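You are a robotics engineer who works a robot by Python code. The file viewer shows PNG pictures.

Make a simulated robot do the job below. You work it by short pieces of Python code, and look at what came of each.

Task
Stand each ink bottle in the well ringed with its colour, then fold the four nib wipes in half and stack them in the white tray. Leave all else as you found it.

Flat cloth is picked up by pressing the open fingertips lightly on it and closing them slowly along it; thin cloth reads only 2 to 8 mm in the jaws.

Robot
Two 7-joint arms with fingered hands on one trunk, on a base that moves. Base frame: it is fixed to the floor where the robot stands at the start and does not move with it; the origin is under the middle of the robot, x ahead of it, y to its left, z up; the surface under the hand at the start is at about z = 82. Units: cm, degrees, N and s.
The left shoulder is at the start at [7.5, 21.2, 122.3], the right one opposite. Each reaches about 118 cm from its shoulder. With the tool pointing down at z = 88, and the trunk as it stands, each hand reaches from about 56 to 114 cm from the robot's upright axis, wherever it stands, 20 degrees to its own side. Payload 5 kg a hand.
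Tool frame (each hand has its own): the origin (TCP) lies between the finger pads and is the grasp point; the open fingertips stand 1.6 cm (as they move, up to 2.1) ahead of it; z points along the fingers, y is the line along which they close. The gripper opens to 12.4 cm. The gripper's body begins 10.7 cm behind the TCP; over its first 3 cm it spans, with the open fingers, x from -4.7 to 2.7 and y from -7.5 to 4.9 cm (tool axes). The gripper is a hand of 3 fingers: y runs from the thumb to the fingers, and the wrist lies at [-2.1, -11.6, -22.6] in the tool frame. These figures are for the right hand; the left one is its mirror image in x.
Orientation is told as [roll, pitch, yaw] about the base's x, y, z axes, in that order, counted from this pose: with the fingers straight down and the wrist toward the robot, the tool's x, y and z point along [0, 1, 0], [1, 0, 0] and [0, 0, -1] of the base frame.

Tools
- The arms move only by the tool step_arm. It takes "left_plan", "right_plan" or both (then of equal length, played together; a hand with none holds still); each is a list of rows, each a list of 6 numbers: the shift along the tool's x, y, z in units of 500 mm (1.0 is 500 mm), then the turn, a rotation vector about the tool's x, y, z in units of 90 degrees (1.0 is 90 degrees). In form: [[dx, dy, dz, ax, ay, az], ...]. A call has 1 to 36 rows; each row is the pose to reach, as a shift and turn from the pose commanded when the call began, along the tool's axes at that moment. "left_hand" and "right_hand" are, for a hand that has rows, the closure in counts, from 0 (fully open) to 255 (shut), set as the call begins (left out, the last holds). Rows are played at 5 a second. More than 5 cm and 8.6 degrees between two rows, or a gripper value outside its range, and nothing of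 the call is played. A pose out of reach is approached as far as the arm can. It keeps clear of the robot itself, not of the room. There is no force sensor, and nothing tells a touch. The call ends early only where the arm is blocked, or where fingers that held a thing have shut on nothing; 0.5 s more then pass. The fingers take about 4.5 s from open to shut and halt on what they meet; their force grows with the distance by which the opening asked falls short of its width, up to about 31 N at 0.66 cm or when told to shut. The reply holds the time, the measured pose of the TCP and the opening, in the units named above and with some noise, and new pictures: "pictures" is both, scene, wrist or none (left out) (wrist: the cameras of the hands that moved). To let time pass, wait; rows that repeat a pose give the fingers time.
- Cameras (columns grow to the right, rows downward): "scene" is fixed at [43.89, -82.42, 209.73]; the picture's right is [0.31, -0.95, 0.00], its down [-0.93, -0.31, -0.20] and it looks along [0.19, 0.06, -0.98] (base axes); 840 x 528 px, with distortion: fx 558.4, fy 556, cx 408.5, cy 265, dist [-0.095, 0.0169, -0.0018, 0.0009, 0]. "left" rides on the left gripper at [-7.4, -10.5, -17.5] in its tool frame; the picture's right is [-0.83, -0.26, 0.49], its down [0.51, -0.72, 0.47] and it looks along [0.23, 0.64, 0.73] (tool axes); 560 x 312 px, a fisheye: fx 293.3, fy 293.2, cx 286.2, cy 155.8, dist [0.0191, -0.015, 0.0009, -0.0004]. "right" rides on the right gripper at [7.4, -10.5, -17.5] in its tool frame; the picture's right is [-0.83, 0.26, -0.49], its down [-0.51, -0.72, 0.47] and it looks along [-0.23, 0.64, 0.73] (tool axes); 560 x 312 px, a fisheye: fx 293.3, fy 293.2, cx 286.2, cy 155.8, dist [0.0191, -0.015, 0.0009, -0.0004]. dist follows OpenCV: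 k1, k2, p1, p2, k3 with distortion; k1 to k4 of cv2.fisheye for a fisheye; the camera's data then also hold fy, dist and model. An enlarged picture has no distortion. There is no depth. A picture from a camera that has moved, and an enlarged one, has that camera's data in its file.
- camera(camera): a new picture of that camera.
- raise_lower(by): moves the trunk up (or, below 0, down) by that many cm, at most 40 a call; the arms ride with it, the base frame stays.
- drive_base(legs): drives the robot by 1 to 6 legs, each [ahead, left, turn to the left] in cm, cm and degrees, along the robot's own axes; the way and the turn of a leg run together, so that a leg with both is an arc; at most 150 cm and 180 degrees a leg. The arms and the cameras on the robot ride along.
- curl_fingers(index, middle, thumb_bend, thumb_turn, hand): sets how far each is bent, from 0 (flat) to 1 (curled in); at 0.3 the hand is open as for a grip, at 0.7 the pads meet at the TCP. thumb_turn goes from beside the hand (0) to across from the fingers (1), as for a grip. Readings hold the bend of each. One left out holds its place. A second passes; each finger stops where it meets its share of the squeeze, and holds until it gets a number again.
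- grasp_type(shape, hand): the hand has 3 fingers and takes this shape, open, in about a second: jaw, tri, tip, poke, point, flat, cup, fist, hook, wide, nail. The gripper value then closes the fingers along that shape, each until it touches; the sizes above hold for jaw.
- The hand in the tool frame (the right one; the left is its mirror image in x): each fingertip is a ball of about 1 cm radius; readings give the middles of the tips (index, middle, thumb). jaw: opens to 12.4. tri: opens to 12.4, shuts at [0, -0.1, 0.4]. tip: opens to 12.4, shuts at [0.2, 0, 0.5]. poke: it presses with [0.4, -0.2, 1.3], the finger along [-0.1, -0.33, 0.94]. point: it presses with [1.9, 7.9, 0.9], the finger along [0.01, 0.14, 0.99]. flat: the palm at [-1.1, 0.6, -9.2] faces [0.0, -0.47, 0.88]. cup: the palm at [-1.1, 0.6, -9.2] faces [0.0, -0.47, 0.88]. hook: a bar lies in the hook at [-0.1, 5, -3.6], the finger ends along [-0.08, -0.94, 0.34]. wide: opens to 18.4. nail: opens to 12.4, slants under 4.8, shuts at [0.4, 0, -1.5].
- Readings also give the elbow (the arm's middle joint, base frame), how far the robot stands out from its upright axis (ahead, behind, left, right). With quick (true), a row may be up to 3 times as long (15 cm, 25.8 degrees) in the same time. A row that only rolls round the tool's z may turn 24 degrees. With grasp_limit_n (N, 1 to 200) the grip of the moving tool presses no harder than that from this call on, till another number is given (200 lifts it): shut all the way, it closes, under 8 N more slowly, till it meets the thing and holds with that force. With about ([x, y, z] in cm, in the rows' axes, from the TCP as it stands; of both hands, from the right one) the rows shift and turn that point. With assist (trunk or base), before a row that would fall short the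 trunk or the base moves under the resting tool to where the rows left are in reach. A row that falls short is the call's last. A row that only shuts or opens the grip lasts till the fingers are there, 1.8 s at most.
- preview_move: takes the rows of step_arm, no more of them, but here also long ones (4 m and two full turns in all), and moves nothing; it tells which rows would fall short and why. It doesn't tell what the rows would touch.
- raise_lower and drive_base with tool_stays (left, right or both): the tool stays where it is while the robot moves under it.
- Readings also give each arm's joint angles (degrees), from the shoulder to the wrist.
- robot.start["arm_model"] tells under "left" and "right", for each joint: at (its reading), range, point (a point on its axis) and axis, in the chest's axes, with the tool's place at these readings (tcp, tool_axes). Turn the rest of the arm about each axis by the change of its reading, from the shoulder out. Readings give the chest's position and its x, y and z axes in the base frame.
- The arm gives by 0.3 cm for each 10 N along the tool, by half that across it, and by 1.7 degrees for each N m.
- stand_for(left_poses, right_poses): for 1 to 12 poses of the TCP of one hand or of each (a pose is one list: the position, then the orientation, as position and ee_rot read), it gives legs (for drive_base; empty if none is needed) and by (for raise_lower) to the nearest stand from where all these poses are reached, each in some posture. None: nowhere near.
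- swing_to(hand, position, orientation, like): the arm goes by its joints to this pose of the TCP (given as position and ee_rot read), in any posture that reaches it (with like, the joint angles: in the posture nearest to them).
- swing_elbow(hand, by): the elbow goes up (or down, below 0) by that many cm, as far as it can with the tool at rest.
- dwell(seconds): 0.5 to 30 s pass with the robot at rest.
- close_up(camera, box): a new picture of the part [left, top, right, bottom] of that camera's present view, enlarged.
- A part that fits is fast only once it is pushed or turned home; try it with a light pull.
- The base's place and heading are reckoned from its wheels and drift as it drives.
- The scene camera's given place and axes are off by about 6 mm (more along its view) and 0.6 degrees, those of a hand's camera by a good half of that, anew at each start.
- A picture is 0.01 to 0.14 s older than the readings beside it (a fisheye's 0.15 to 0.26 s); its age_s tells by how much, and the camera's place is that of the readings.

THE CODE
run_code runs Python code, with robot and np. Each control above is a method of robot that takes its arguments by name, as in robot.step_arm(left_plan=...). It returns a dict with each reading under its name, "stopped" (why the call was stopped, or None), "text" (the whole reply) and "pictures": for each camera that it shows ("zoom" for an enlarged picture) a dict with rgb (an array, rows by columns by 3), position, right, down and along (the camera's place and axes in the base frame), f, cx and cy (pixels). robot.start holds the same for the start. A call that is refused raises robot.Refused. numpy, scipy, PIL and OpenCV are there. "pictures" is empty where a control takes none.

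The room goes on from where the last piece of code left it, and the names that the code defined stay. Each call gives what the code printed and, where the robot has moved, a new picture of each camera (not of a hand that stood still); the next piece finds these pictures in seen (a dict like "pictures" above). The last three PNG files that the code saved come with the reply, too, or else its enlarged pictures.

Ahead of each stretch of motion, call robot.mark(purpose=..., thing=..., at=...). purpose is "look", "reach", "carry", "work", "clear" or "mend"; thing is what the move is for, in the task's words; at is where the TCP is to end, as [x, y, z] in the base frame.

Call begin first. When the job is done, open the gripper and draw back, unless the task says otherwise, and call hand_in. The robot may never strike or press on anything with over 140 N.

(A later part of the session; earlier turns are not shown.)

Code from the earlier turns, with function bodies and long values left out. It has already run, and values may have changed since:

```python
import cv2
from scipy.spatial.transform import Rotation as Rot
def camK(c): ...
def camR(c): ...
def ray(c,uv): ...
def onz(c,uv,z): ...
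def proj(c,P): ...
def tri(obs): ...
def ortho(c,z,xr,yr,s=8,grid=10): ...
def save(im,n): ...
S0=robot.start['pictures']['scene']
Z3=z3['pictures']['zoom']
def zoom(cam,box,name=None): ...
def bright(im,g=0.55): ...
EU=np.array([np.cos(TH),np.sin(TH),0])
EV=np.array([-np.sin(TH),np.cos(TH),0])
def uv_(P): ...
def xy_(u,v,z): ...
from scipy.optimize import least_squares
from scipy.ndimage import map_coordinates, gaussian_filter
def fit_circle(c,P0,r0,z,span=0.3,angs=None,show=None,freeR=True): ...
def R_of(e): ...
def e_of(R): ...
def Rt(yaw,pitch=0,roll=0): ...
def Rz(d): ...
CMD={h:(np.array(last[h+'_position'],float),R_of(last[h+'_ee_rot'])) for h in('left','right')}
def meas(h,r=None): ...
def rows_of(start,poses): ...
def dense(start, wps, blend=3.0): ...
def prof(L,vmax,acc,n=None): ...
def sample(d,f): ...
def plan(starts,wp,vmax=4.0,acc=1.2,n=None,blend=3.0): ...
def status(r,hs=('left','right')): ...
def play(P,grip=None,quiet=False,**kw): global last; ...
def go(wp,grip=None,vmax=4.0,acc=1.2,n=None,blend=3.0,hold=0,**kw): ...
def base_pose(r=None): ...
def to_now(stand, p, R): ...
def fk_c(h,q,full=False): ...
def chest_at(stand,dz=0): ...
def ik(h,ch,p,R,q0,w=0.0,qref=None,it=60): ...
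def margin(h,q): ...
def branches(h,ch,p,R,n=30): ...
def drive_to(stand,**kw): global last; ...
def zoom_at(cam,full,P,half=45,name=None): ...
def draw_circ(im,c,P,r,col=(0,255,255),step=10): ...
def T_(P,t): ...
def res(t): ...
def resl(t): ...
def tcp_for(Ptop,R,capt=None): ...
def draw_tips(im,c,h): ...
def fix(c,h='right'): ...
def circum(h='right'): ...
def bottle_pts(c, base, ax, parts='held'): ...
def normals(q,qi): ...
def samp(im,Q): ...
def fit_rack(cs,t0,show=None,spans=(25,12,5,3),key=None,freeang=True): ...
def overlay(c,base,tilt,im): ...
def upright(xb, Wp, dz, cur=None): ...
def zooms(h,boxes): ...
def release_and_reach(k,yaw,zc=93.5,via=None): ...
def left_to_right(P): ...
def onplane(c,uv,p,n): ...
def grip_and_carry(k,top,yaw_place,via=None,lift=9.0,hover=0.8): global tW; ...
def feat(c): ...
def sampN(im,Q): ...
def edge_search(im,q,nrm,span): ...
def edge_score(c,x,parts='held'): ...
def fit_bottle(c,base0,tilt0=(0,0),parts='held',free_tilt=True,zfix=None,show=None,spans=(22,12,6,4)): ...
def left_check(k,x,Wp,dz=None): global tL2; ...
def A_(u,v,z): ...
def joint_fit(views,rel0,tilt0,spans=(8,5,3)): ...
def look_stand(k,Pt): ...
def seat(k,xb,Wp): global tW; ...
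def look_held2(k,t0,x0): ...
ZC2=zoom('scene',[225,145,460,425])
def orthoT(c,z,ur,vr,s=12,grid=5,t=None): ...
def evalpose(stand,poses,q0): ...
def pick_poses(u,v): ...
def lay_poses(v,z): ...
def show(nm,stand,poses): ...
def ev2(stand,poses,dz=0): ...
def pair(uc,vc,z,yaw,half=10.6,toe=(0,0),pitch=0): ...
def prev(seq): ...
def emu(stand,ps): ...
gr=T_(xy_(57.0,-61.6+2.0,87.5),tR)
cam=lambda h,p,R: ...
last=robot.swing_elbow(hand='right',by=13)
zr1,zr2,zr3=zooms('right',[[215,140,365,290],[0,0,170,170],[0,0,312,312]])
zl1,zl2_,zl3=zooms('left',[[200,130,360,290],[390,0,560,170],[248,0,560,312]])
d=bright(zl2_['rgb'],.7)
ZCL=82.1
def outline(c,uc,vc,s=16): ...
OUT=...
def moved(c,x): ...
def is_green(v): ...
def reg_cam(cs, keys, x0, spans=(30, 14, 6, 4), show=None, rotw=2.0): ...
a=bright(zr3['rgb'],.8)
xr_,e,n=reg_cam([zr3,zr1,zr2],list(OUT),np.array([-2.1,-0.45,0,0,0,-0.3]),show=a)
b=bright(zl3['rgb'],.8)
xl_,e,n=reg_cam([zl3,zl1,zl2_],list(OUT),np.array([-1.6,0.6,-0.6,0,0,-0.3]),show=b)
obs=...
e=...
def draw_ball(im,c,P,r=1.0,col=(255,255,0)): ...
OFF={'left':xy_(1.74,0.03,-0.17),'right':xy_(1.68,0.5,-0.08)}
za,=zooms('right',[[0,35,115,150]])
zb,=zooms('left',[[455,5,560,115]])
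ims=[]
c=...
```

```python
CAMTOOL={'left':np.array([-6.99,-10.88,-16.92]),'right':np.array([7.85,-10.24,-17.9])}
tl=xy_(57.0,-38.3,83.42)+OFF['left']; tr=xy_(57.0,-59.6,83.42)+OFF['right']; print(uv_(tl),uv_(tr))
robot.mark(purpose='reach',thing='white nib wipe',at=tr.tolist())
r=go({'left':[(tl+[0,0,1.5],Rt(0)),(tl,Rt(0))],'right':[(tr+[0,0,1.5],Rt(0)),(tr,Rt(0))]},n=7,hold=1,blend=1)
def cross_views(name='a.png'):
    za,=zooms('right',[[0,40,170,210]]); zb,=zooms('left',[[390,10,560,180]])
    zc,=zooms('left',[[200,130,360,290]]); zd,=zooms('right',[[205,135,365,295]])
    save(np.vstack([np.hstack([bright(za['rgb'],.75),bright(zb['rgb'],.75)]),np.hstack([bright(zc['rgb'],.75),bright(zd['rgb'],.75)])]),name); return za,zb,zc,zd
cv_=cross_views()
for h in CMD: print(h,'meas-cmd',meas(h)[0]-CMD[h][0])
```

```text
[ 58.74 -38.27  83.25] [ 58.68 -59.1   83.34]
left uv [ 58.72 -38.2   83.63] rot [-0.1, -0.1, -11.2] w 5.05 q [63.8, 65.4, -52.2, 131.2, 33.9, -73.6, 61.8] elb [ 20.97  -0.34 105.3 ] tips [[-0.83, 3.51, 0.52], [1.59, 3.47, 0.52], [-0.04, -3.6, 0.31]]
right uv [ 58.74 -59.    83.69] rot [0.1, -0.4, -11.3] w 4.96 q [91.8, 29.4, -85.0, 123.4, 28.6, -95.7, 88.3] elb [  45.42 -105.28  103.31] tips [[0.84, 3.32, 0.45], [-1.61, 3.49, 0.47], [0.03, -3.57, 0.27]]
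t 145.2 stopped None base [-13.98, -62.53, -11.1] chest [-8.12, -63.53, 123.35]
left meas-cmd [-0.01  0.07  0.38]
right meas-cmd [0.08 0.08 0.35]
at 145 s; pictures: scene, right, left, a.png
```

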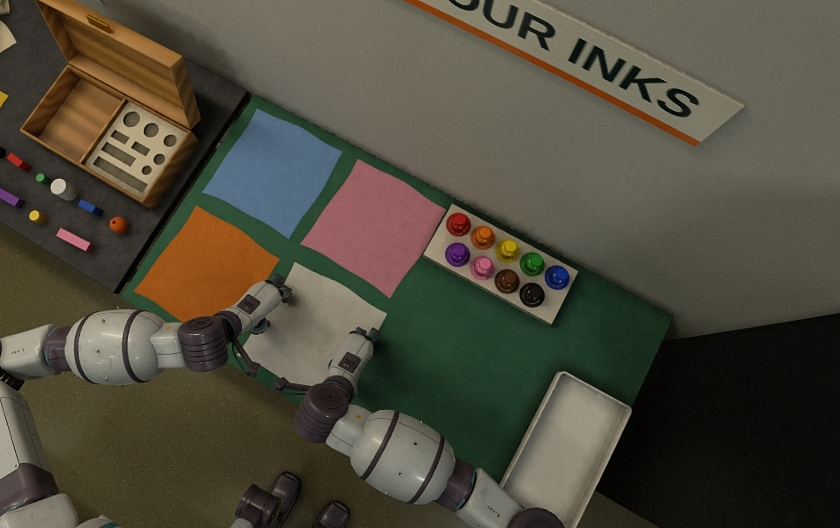

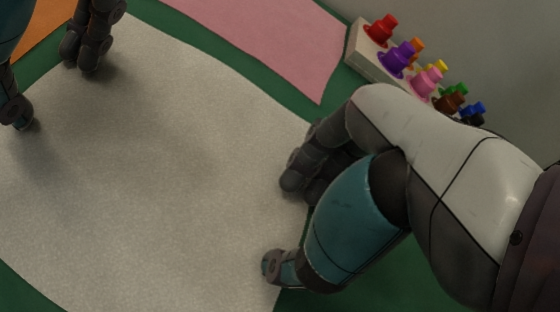

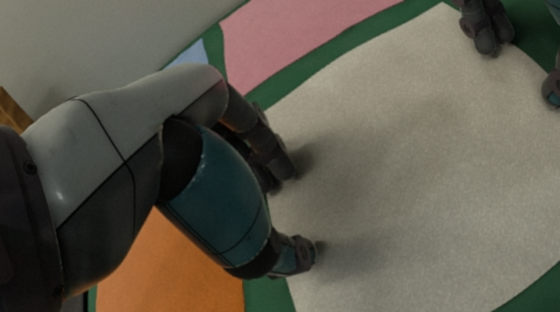

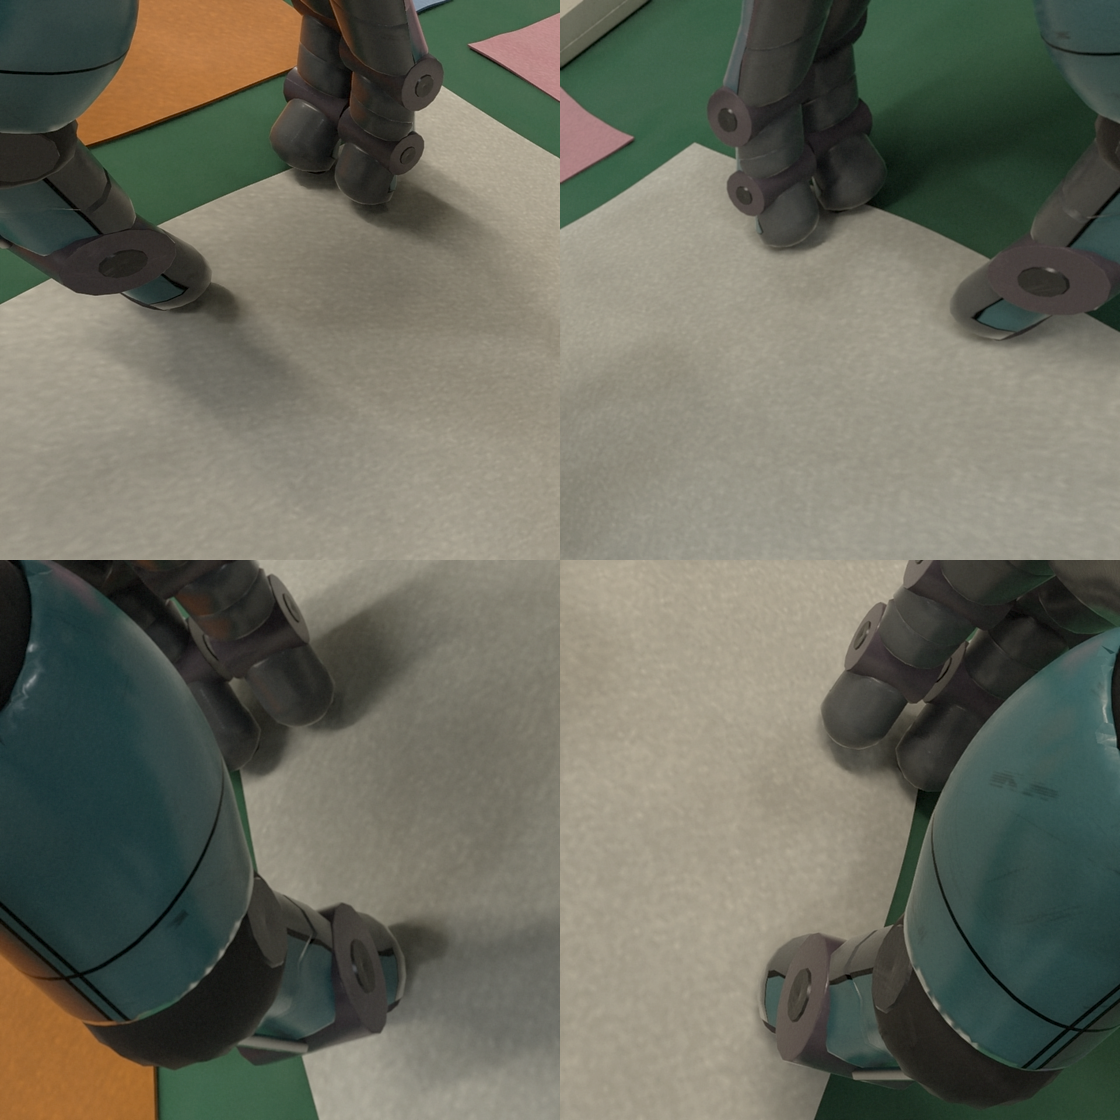

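```python
robot.mark(purpose='work',thing='white nib wipe',at=CMD['right'][0].tolist())
r=go({h:[(CMD[h][0]+[0,0,0.08],CMD[h][1])] for h in CMD},grip={'left':255,'right':255},n=2,hold=10,grasp_limit_n=20)
cv_=cross_views()
for h in CMD: print(h,'meas-cmd',meas(h)[0]-CMD[h][0])
```

```text
left uv [ 58.79 -38.17  83.51] rot [-0.1, -0.1, -11.1] w 0.0 q [63.7, 65.4, -52.3, 131.2, 33.7, -73.6, 61.9] elb [ 20.97  -0.34 105.3 ] tips [[-1.31, -0.2, 0.33], [1.56, 0.31, 0.17], [0.22, -0.63, 0.18]]
right uv [ 58.69 -58.95  83.71] rot [0.1, -0.1, -11.2] w 0.18 q [91.8, 29.4, -84.9, 123.5, 28.9, -95.7, 88.2] elb [  45.41 -105.28  103.21] tips [[0.77, 1.23, 0.35], [-1.52, 0.23, 0.49], [0.17, -0.47, 0.09]]
t 149.7 stopped None base [-13.97, -62.54, -11.1] chest [-8.03, -63.5, 123.33]
left meas-cmd [0.07 0.09 0.18]
right meas-cmd [0.04 0.14 0.29]
at 150 s; pictures: scene, right, left, a.png
```

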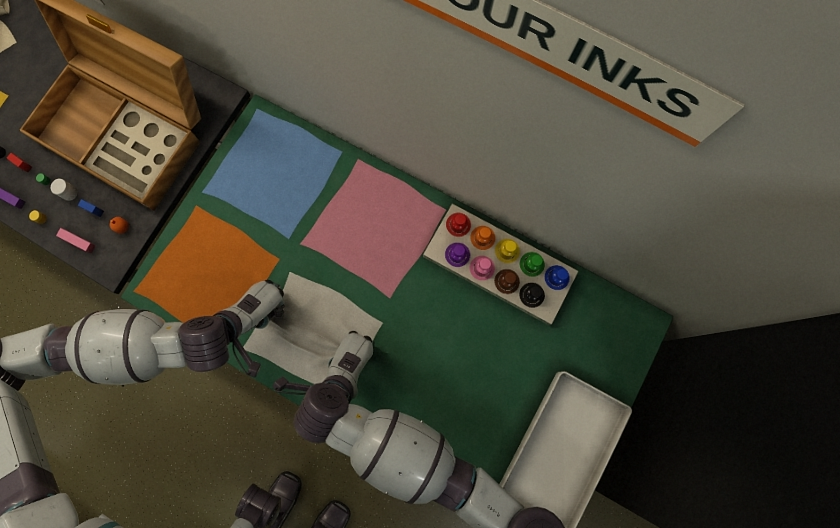

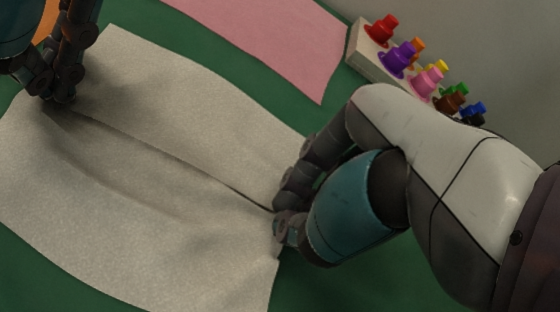

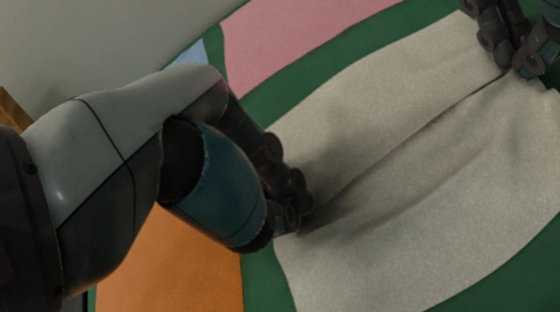

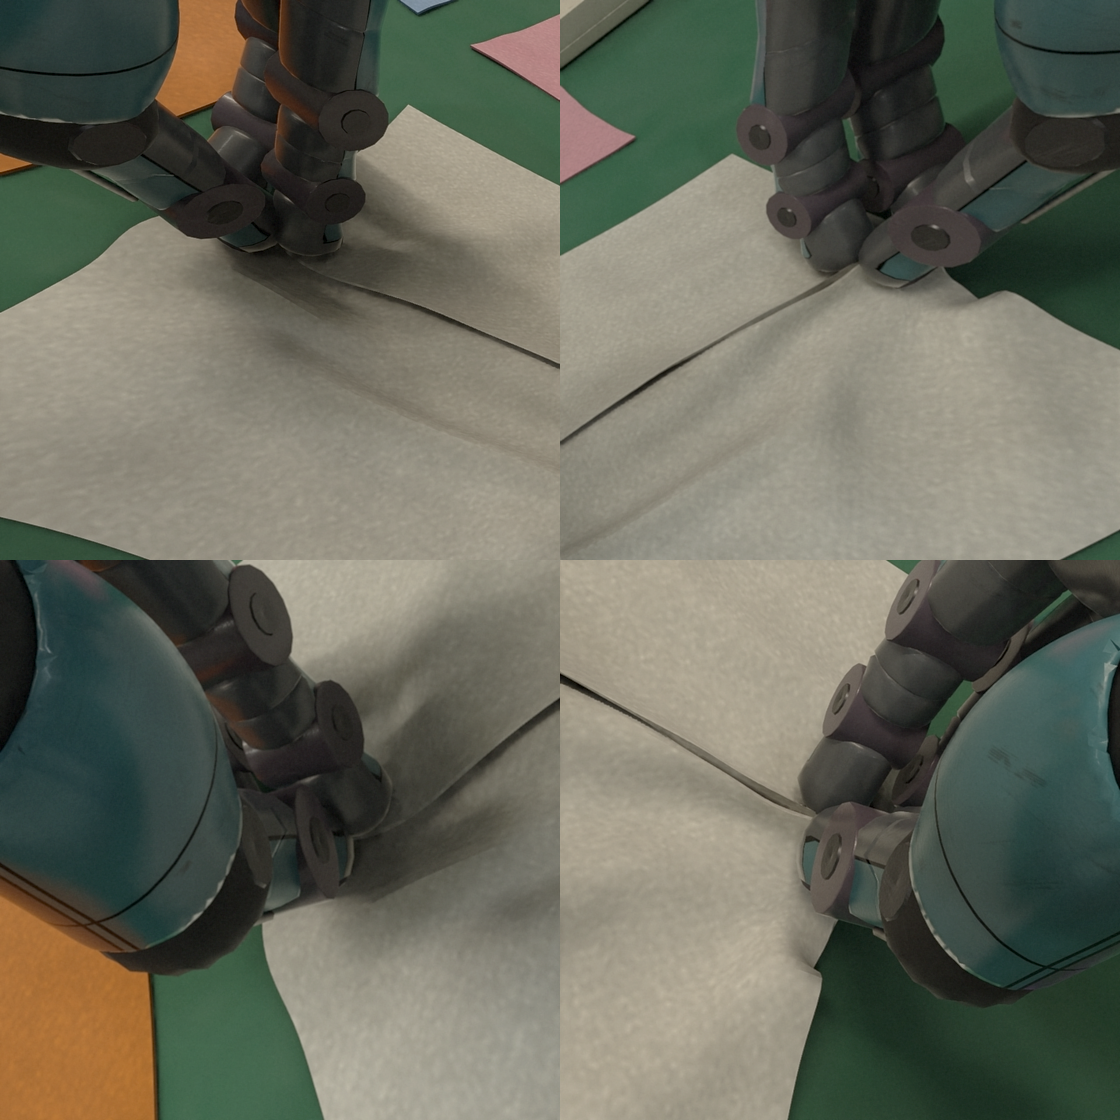

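```python
zs=zoom('scene',[230,260,400,400]); save(bright(zs['rgb'],.8),'b.png')
za,=zooms('right',[[10,50,110,150]]); zb,=zooms('left',[[460,20,560,120]])
save(np.hstack([bright(za['rgb'],.6),bright(zb['rgb'],.6)]),'a.png')
save(bright(orthoT(zs,82.2,(42,72),(-66,-33),s=22),.8),'c.png')
print(last['left_bend'],last['right_bend'])
```

```text
[0.71, 0.72, 0.69, 1.0] [0.7, 0.71, 0.69, 1.0]
at 150 s; pictures: b.png, a.png, c.png
```

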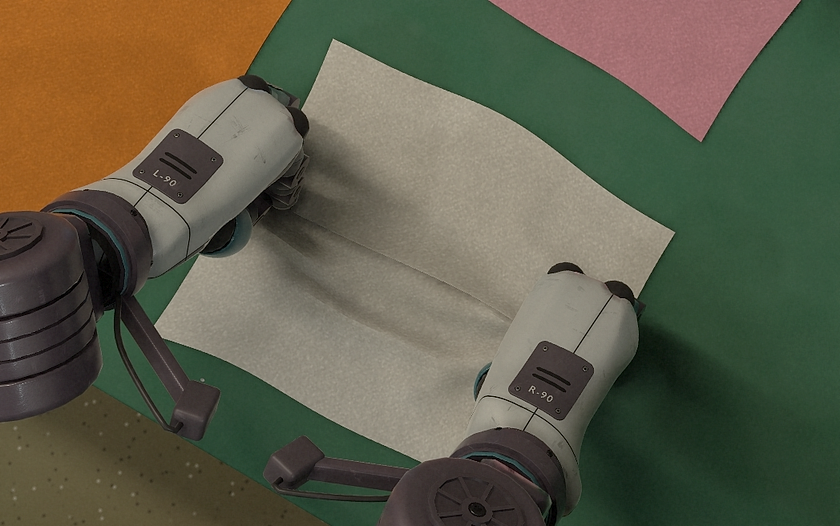

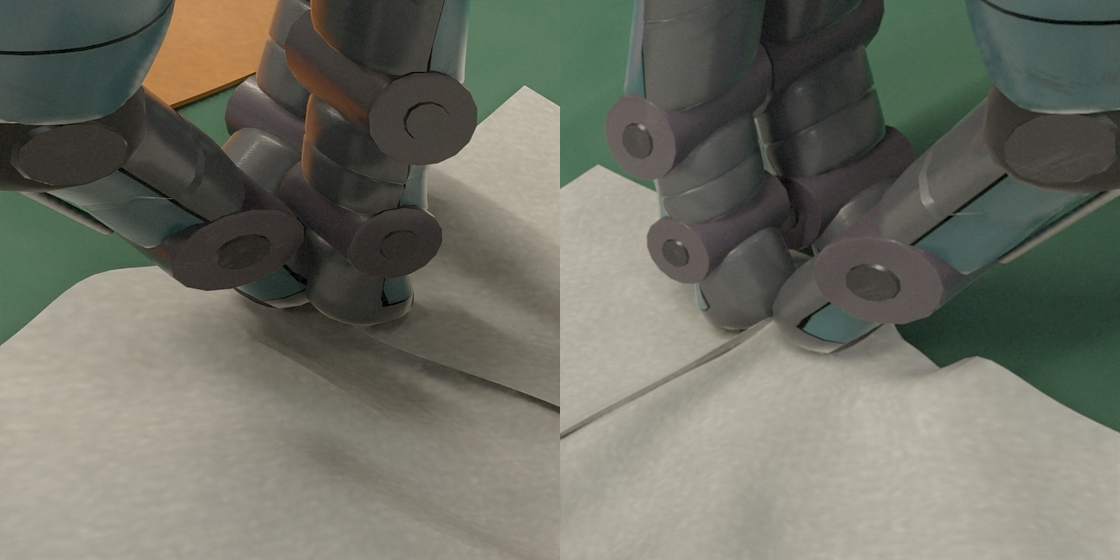

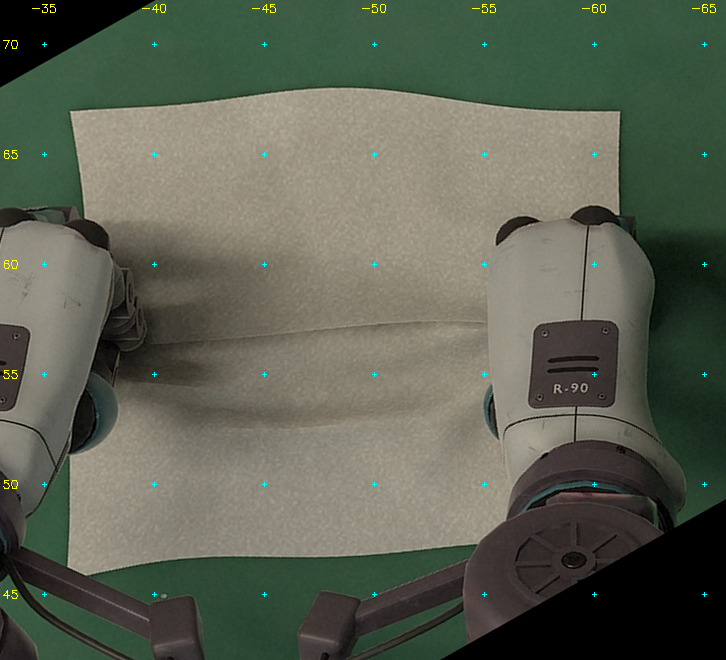

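```python
robot.mark(purpose='work',thing='white nib wipe',at=(CMD['right'][0]+[0,0,4]).tolist())
r=go({h:[(CMD[h][0]+[0,0,4],CMD[h][1])] for h in CMD},n=7,hold=1)
cv_=cross_views()
```

```text
left uv [ 58.77 -38.14  87.31] rot [-0.1, 0.0, -11.2] w 0.06 q [67.2, 66.2, -51.0, 133.1, 38.2, -76.6, 61.2] elb [ 21.5   -0.01 106.68] tips [[-0.96, 0.43, 0.44], [1.67, 0.54, 0.34], [0.12, -0.84, 0.08]]
right uv [ 58.71 -58.99  87.39] rot [0.0, 0.0, -11.3] w 0.0 q [94.4, 29.2, -82.7, 125.1, 32.6, -98.4, 87.9] elb [  46.3  -105.12  104.99] tips [[0.75, 1.05, 0.42], [-1.41, -0.5, 0.11], [0.16, -0.2, 0.02]]
t 152.1 stopped None base [-13.98, -62.53, -11.1] chest [-7.97, -63.53, 123.3]
at 152 s; pictures: scene, right, left, a.png
```

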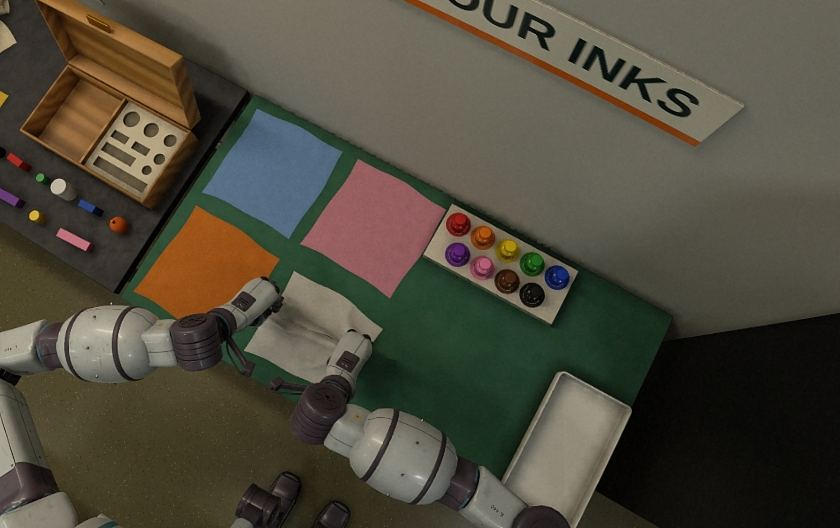

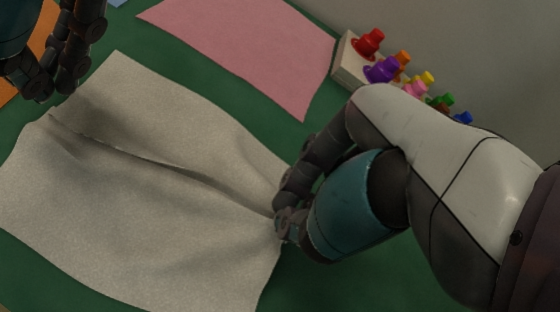

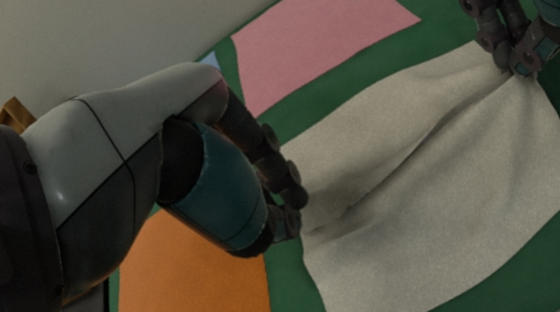

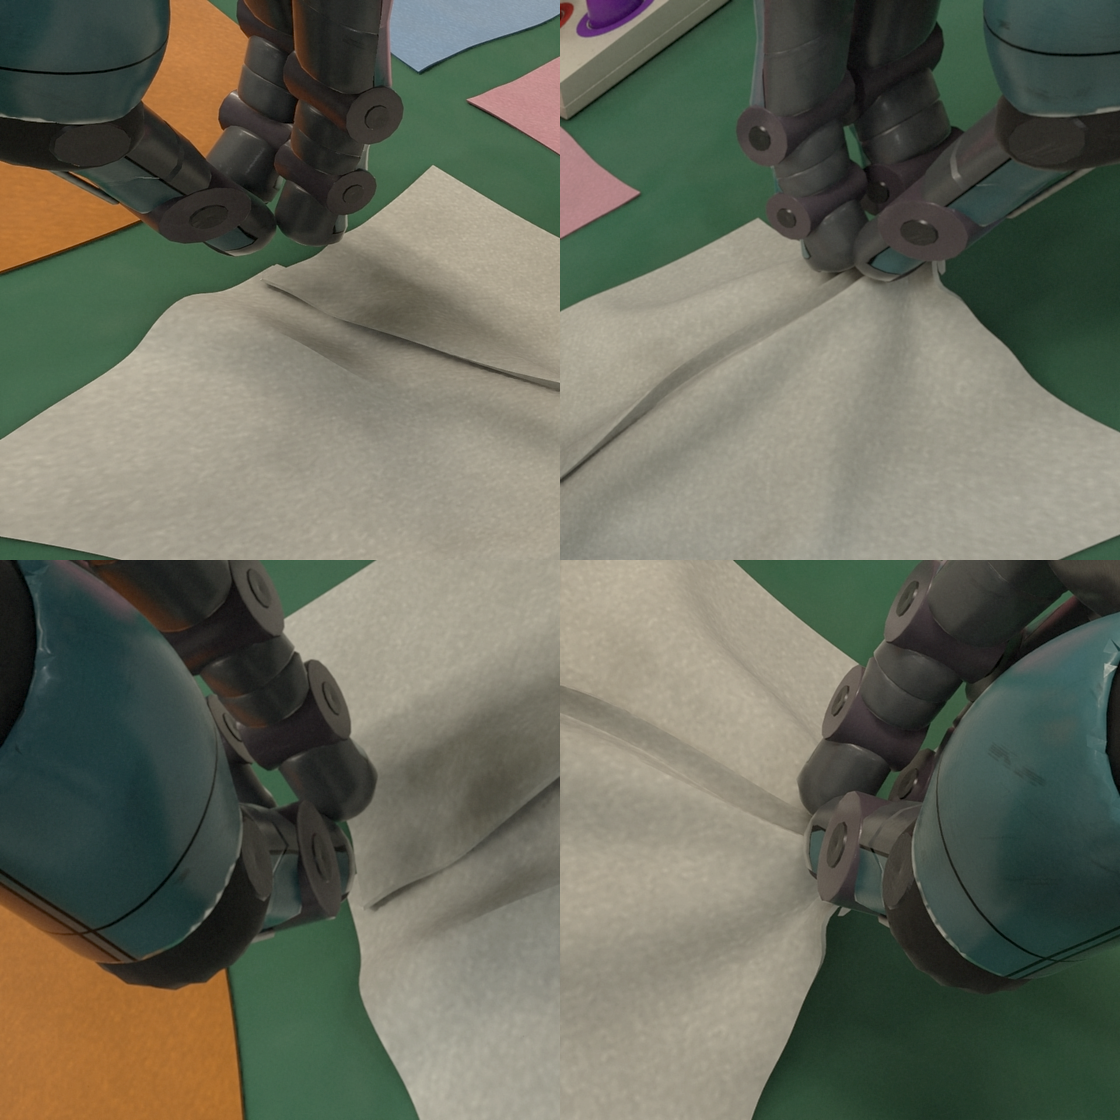

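```python
za,zb,zc,zd=cv_
def toscene(c,h,x=None):
    # camera in the scene frame, from the hand's reading and the hand's present offset
    p,R=meas(h); x=np.array((xl_ if h=='left' else xr_)); m=moved(c,x); return m
ca,cc=toscene(za,'right'),toscene(zc,'left')
print('flap tip',[uv_(v) if i==0 else v for i,v in enumerate(tri([(ca,(266,285)),(cc,(372,348))]))])
zs=zoom('scene',[240,262,380,350]); save(bright(zs['rgb'],.8),'b.png')
ze,=zooms('right',[[15,80,135,200]]); zf,=zooms('left',[[280,150,400,270]])
def stretch(im):
    g=im.astype(float); lo,hi=np.percentile(g[...,0],[25,99]); return np.clip((g-lo*0.8)/(hi-lo*0.8)*255,0,255).astype(np.uint8)
save(np.hstack([bright(ze['rgb'],.8),bright(zf['rgb'],.8)]),'a.png')
rr=fix(seen['right']); 
save(np.hstack([bright(orthoT(zoom('scene',[230,260,400,400]),82.2,(42,72),(-66,-33),s=18),.8),bright(orthoT(toscene(zooms('right',[[0,0,312,312]])[0],'right'),82.2,(42,72),(-66,-33),s=18),.8)]),'c.png')
```

```text
flap tip [array([ 56.74, -37.15,  81.65]), [0.01, 0.01]]
at 152 s; pictures: b.png, a.png, c.png
```

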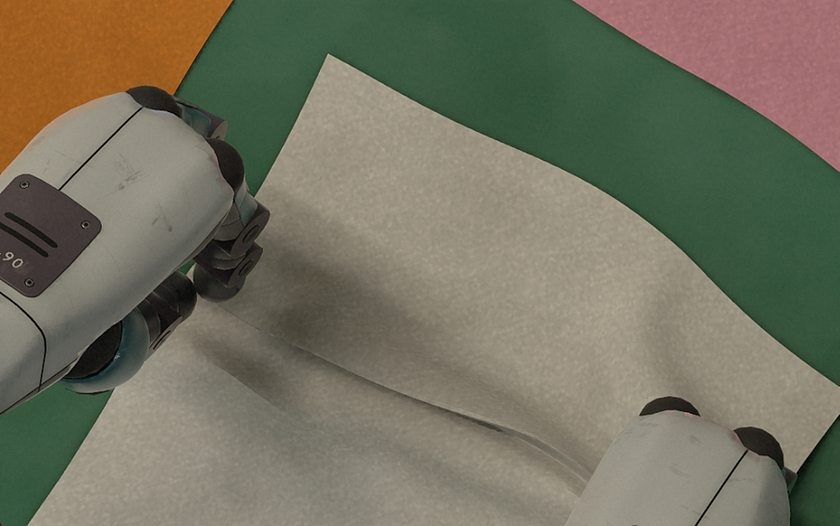

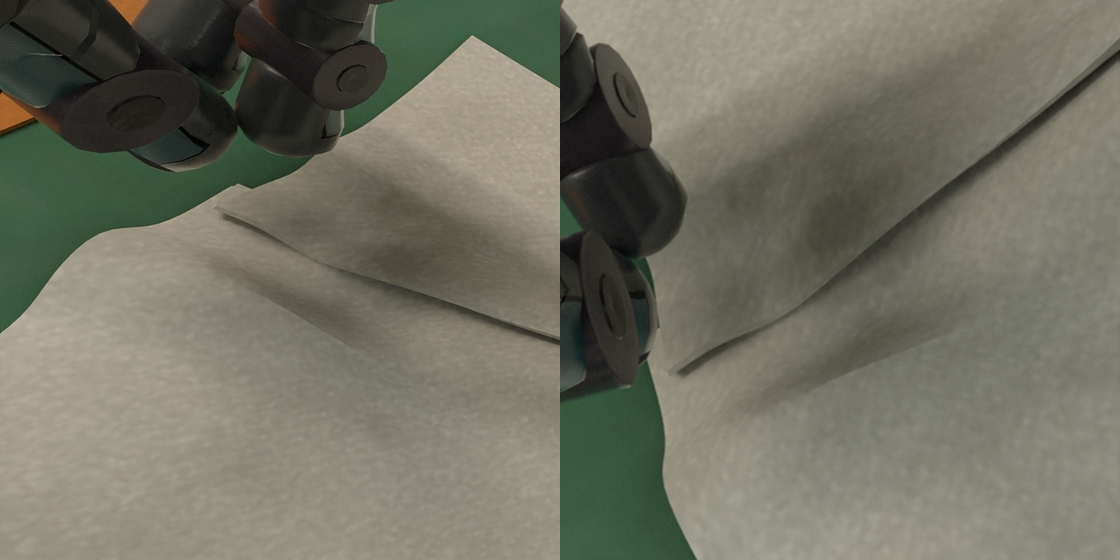

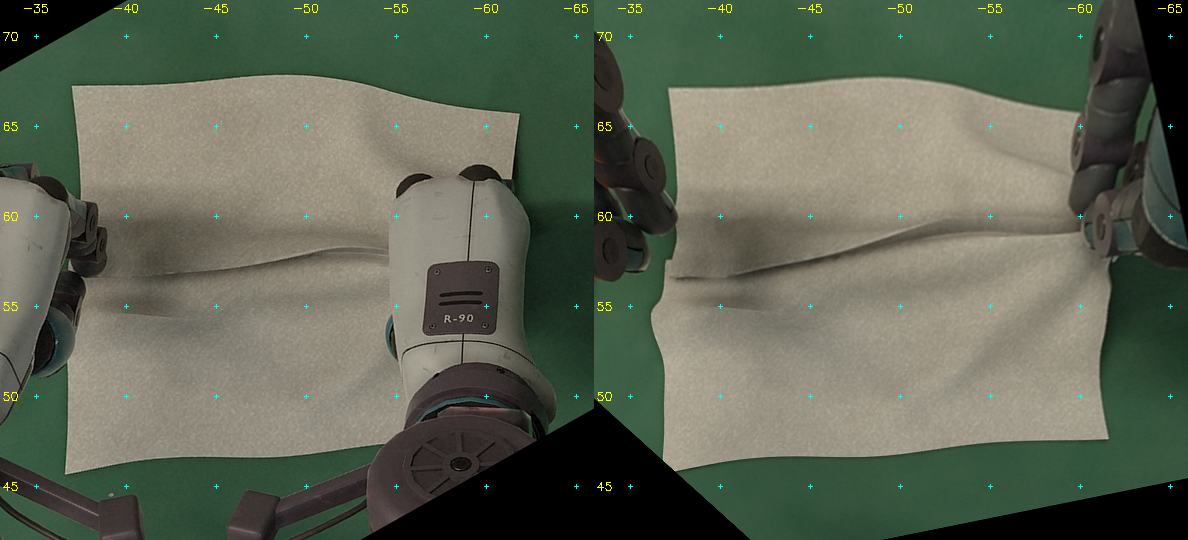

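```python
robot.mark(purpose='mend',thing='white nib wipe',at=(CMD['right'][0]+[0,0,4.5]).tolist())
r=go({'right':[(CMD['right'][0]+xy_(0,0,4.5),CMD['right'][1])],'left':[(CMD['left'][0]+xy_(-0.3,-0.3,0),CMD['left'][1])]},grip={'left':150},n=9,hold=2)
cv_=cross_views()
def top_views(name='c.png',ur=(42,72),vr=(-66,-33)):
    q=proj(S0,xy_(np.mean(ur),np.mean(vr),82)); zs=zoom('scene',[q[0]-112,q[1]-85,q[0]+112,q[1]+85])
    save(np.hstack([bright(orthoT(zs,82.2,ur,vr,s=18),.8),bright(orthoT(toscene(zooms('right',[[0,0,312,312]])[0],'right'),82.2,ur,vr,s=18),.8)]),name)
top_views()
```

```text
right uv [ 58.69 -58.98  91.91] rot [0.0, 0.0, -11.3] w 0.0 q [97.0, 28.7, -79.6, 126.5, 36.9, -101.5, 87.3] elb [  47.36 -104.81  107.1 ] tips [[0.75, 1.05, 0.42], [-1.41, -0.5, 0.11], [0.16, -0.2, 0.02]]
left uv [ 58.45 -38.44  87.31] rot [-0.1, 0.0, -11.2] w 5.05 q [67.0, 66.0, -51.1, 133.5, 37.8, -77.0, 61.6] elb [ 21.5   -0.01 106.68] tips [[-0.76, 3.52, 0.47], [1.53, 3.53, 0.53], [-0.03, -3.58, 0.3]]
t 154.5 stopped None base [-13.97, -62.53, -11.1] chest [-7.97, -63.51, 123.36]
at 155 s; pictures: scene, right, left, a.png, c.png
```

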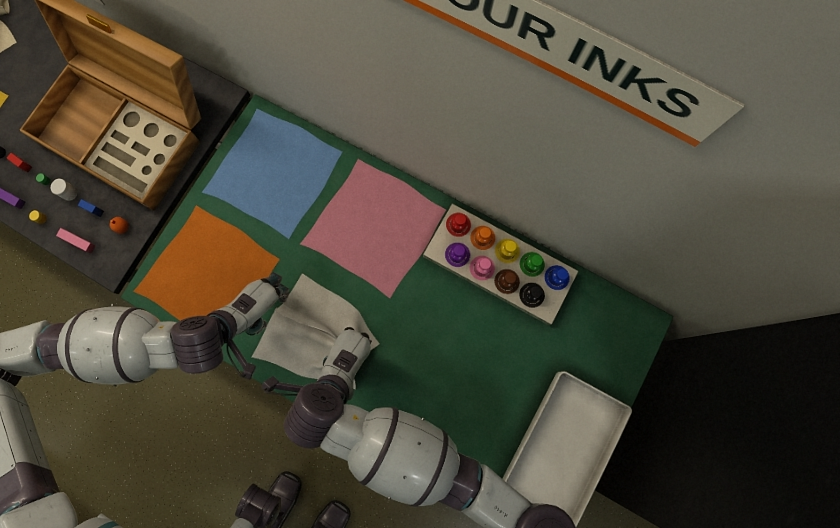

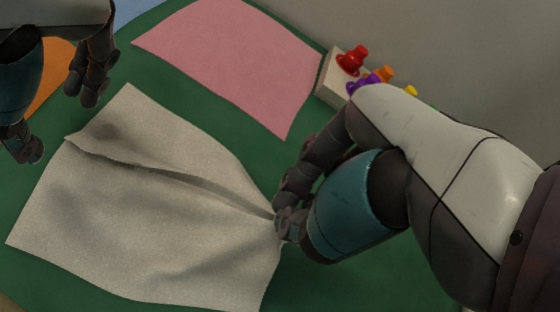

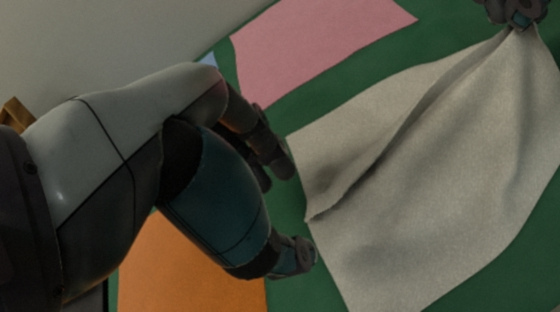

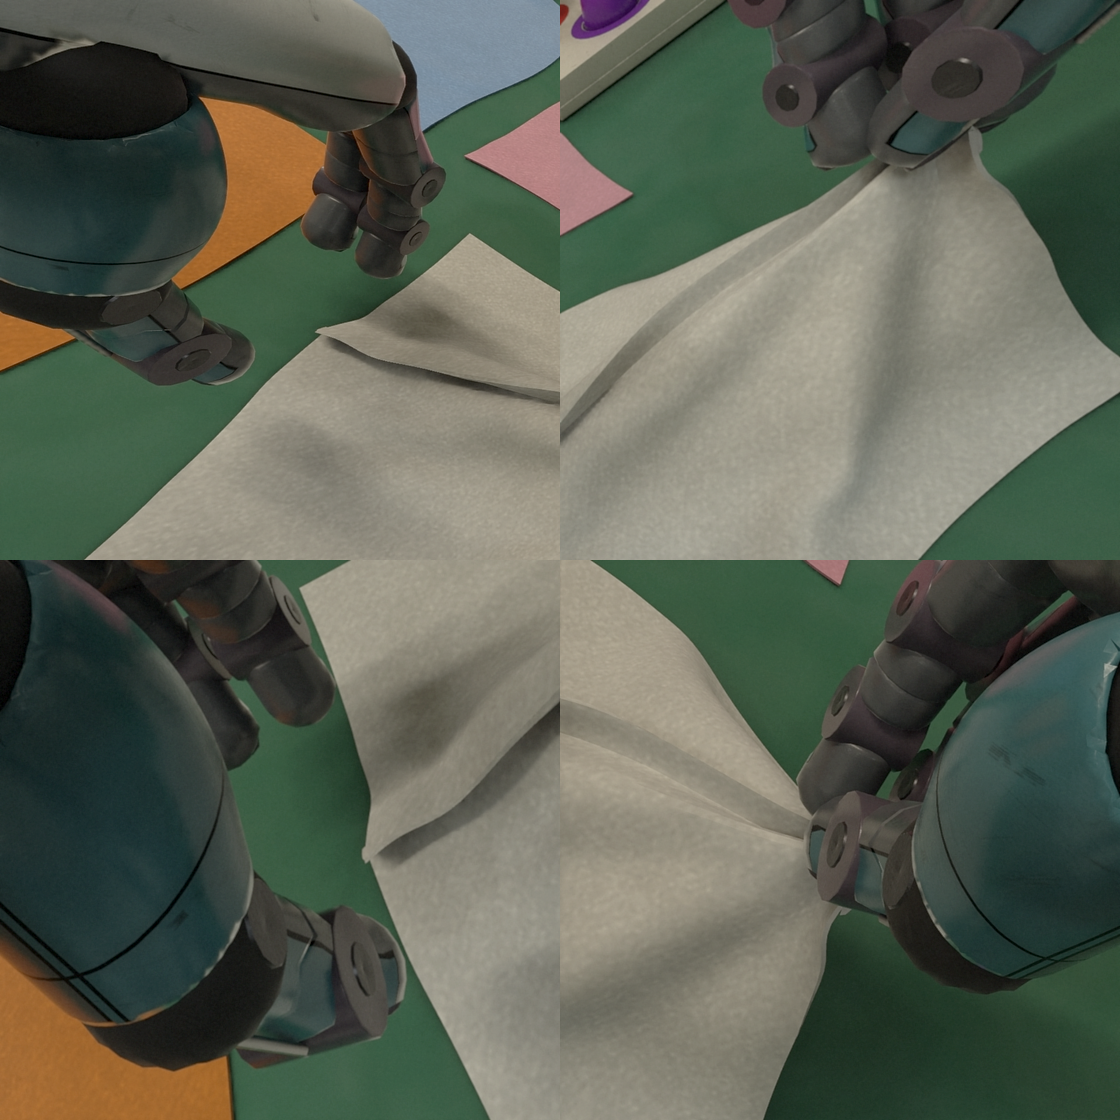

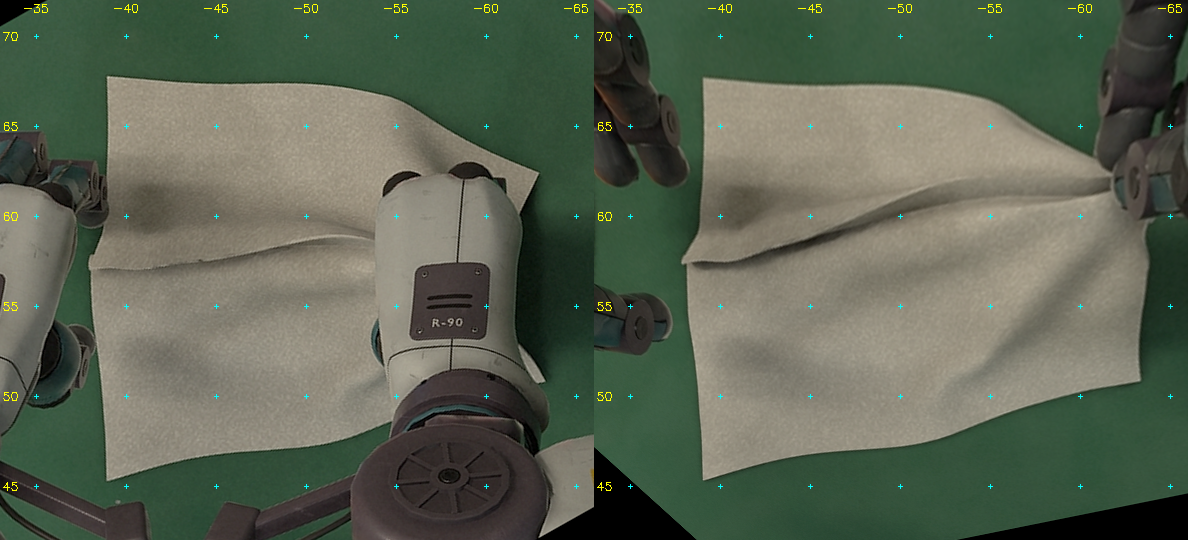

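```python
tl=xy_(56.7,-40.8,0)+OFF['left']; tl[2]=83.45
robot.mark(purpose='mend',thing='white nib wipe',at=tl.tolist())
go({'left':[(tl+[0,0,1.8],Rt(0)),(tl,Rt(0))]},n=8,hold=1,blend=1.5); print('meas-cmd',meas('left')[0]-CMD['left'][0])
r=go({'left':[CMD['left']]},grip={'left':208},n=1,hold=7,grasp_limit_n=6); print('meas-cmd',meas('left')[0]-CMD['left'][0])
def left_views(name='a.png'):
    q=proj(fix(robot.camera(camera='right')['pictures']['right']),meas('left')[0]+[0,0,0]); x=max(q[0],55); y=np.clip(q[1],55,257)
    za,=zooms('right',[[x-55,y-55,x+55,y+55]]); zc,=zooms('left',[[240,160,350,270]])
    save(np.hstack([bright(za['rgb'],.7),bright(zc['rgb'],.7)]),name)
left_views(); top_views()
```

```text
left uv [ 58.51 -40.67  83.65] rot [-0.2, -0.3, -11.2] w 5.06 q [64.5, 62.3, -53.1, 132.1, 32.0, -77.0, 63.1] elb [ 22.43  -1.57 103.71] tips [[-0.76, 3.52, 0.47], [1.53, 3.53, 0.53], [-0.03, -3.58, 0.3]]
t 156.4 stopped None base [-13.98, -62.53, -11.1] chest [-8.05, -63.52, 123.35]
meas-cmd [0.09 0.08 0.2 ]
left uv [ 58.54 -40.71  83.6 ] rot [-0.2, -0.1, -11.2] w 2.01 q [64.5, 62.2, -53.1, 132.1, 32.1, -77.0, 63.0] elb [ 22.45  -1.67 103.6 ] tips [[-0.77, 1.69, 0.44], [1.51, 1.83, 0.41], [-0.09, -1.82, 0.28]]
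t 159.1 stopped None base [-13.98, -62.53, -11.1] chest [-8.01, -63.53, 123.35]
meas-cmd [0.11 0.03 0.15]
at 159 s; pictures: scene, left, a.png, c.png
```

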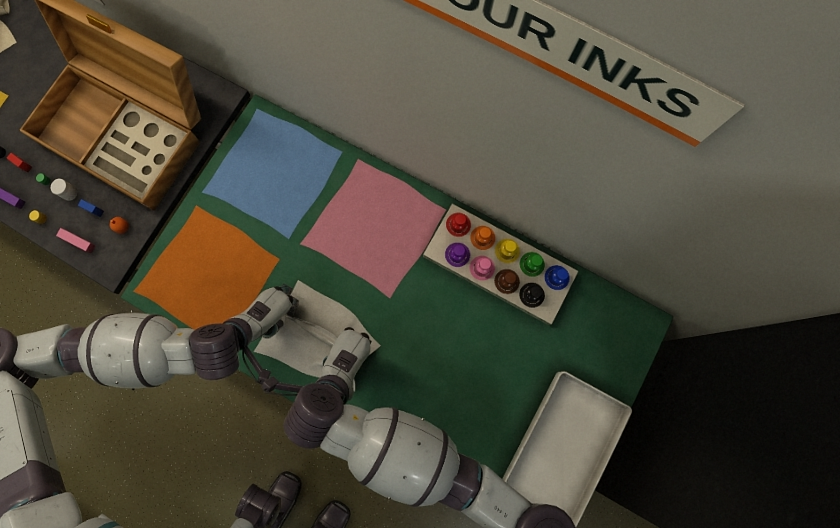

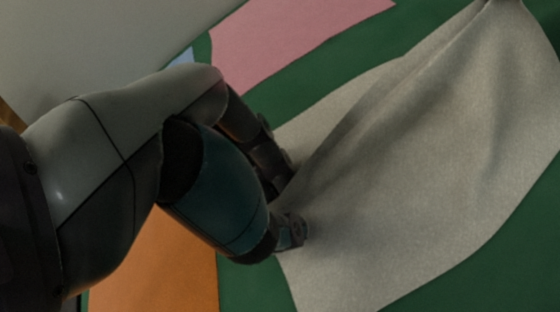

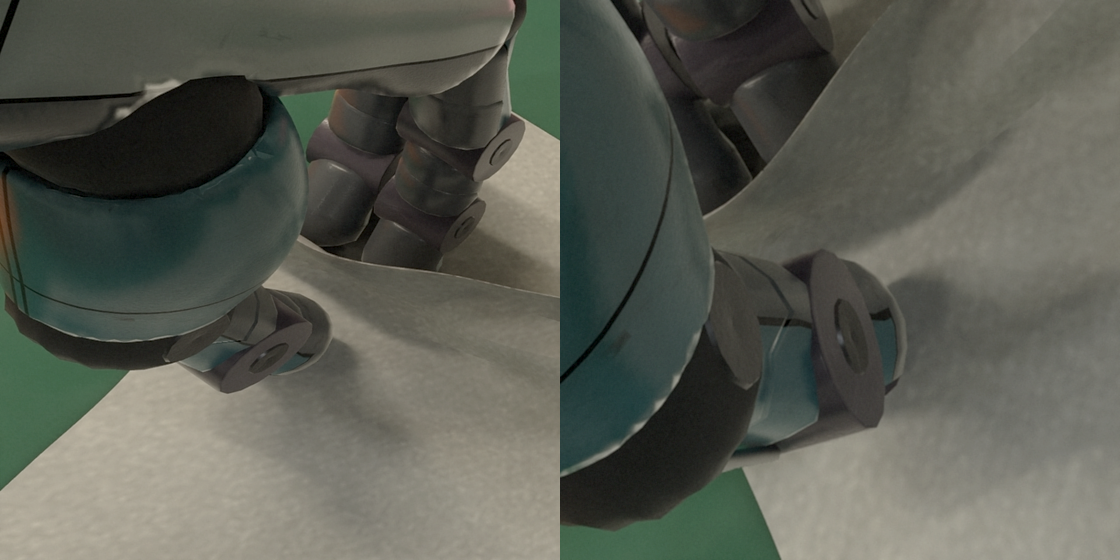

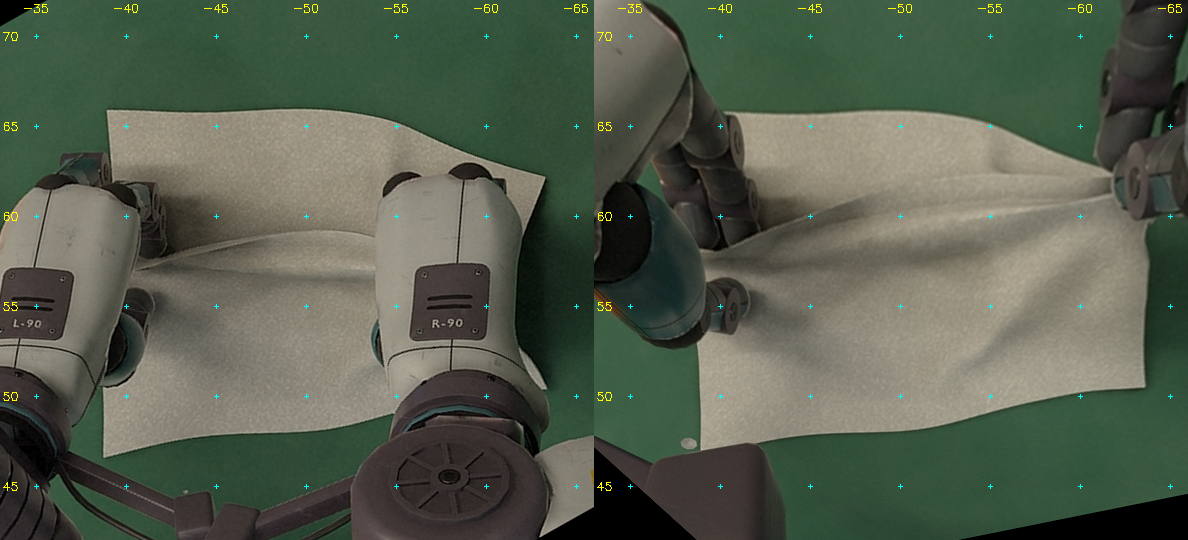

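```python
robot.mark(purpose='mend',thing='white nib wipe',at=CMD['left'][0].tolist())
go({'left':[CMD['left']]},grip={'left':255},n=1,hold=6,grasp_limit_n=12); left_views('b.png')
tl=xy_(56.9,-39.2,0)+OFF['left']; tl[2]=CMD['right'][0][2]-0.1
robot.mark(purpose='work',thing='white nib wipe',at=tl.tolist())
go({'left':[(CMD['left'][0]+xy_(0,0,2),Rt(0)),(tl,Rt(0))]},n=10,hold=1)
cv_=cross_views(); top_views()
```

```text
left uv [ 58.51 -40.7   83.55] rot [-0.1, 0.0, -11.2] w 1.13 q [64.5, 62.2, -53.2, 132.0, 32.2, -77.1, 62.9] elb [ 22.45  -1.67 103.6 ] tips [[-0.83, 0.93, 0.24], [1.58, 1.32, 0.39], [-0.16, -0.93, 0.06]]
t 160.9 stopped None base [-13.98, -62.53, -11.1] chest [-8.01, -63.53, 123.35]
left uv [ 58.68 -39.1   91.8 ] rot [-0.1, 0.0, -11.2] w 1.09 q [70.7, 65.1, -48.6, 134.8, 42.5, -81.7, 60.6] elb [ 23.01  -0.35 107.4 ] tips [[-0.83, 0.93, 0.24], [1.5, 1.08, 0.32], [-0.16, -0.93, 0.06]]
t 163.4 stopped None base [-13.98, -62.53, -11.1] chest [-8.0, -63.52, 123.4]
at 163 s; pictures: scene, left, b.png, a.png, c.png
```

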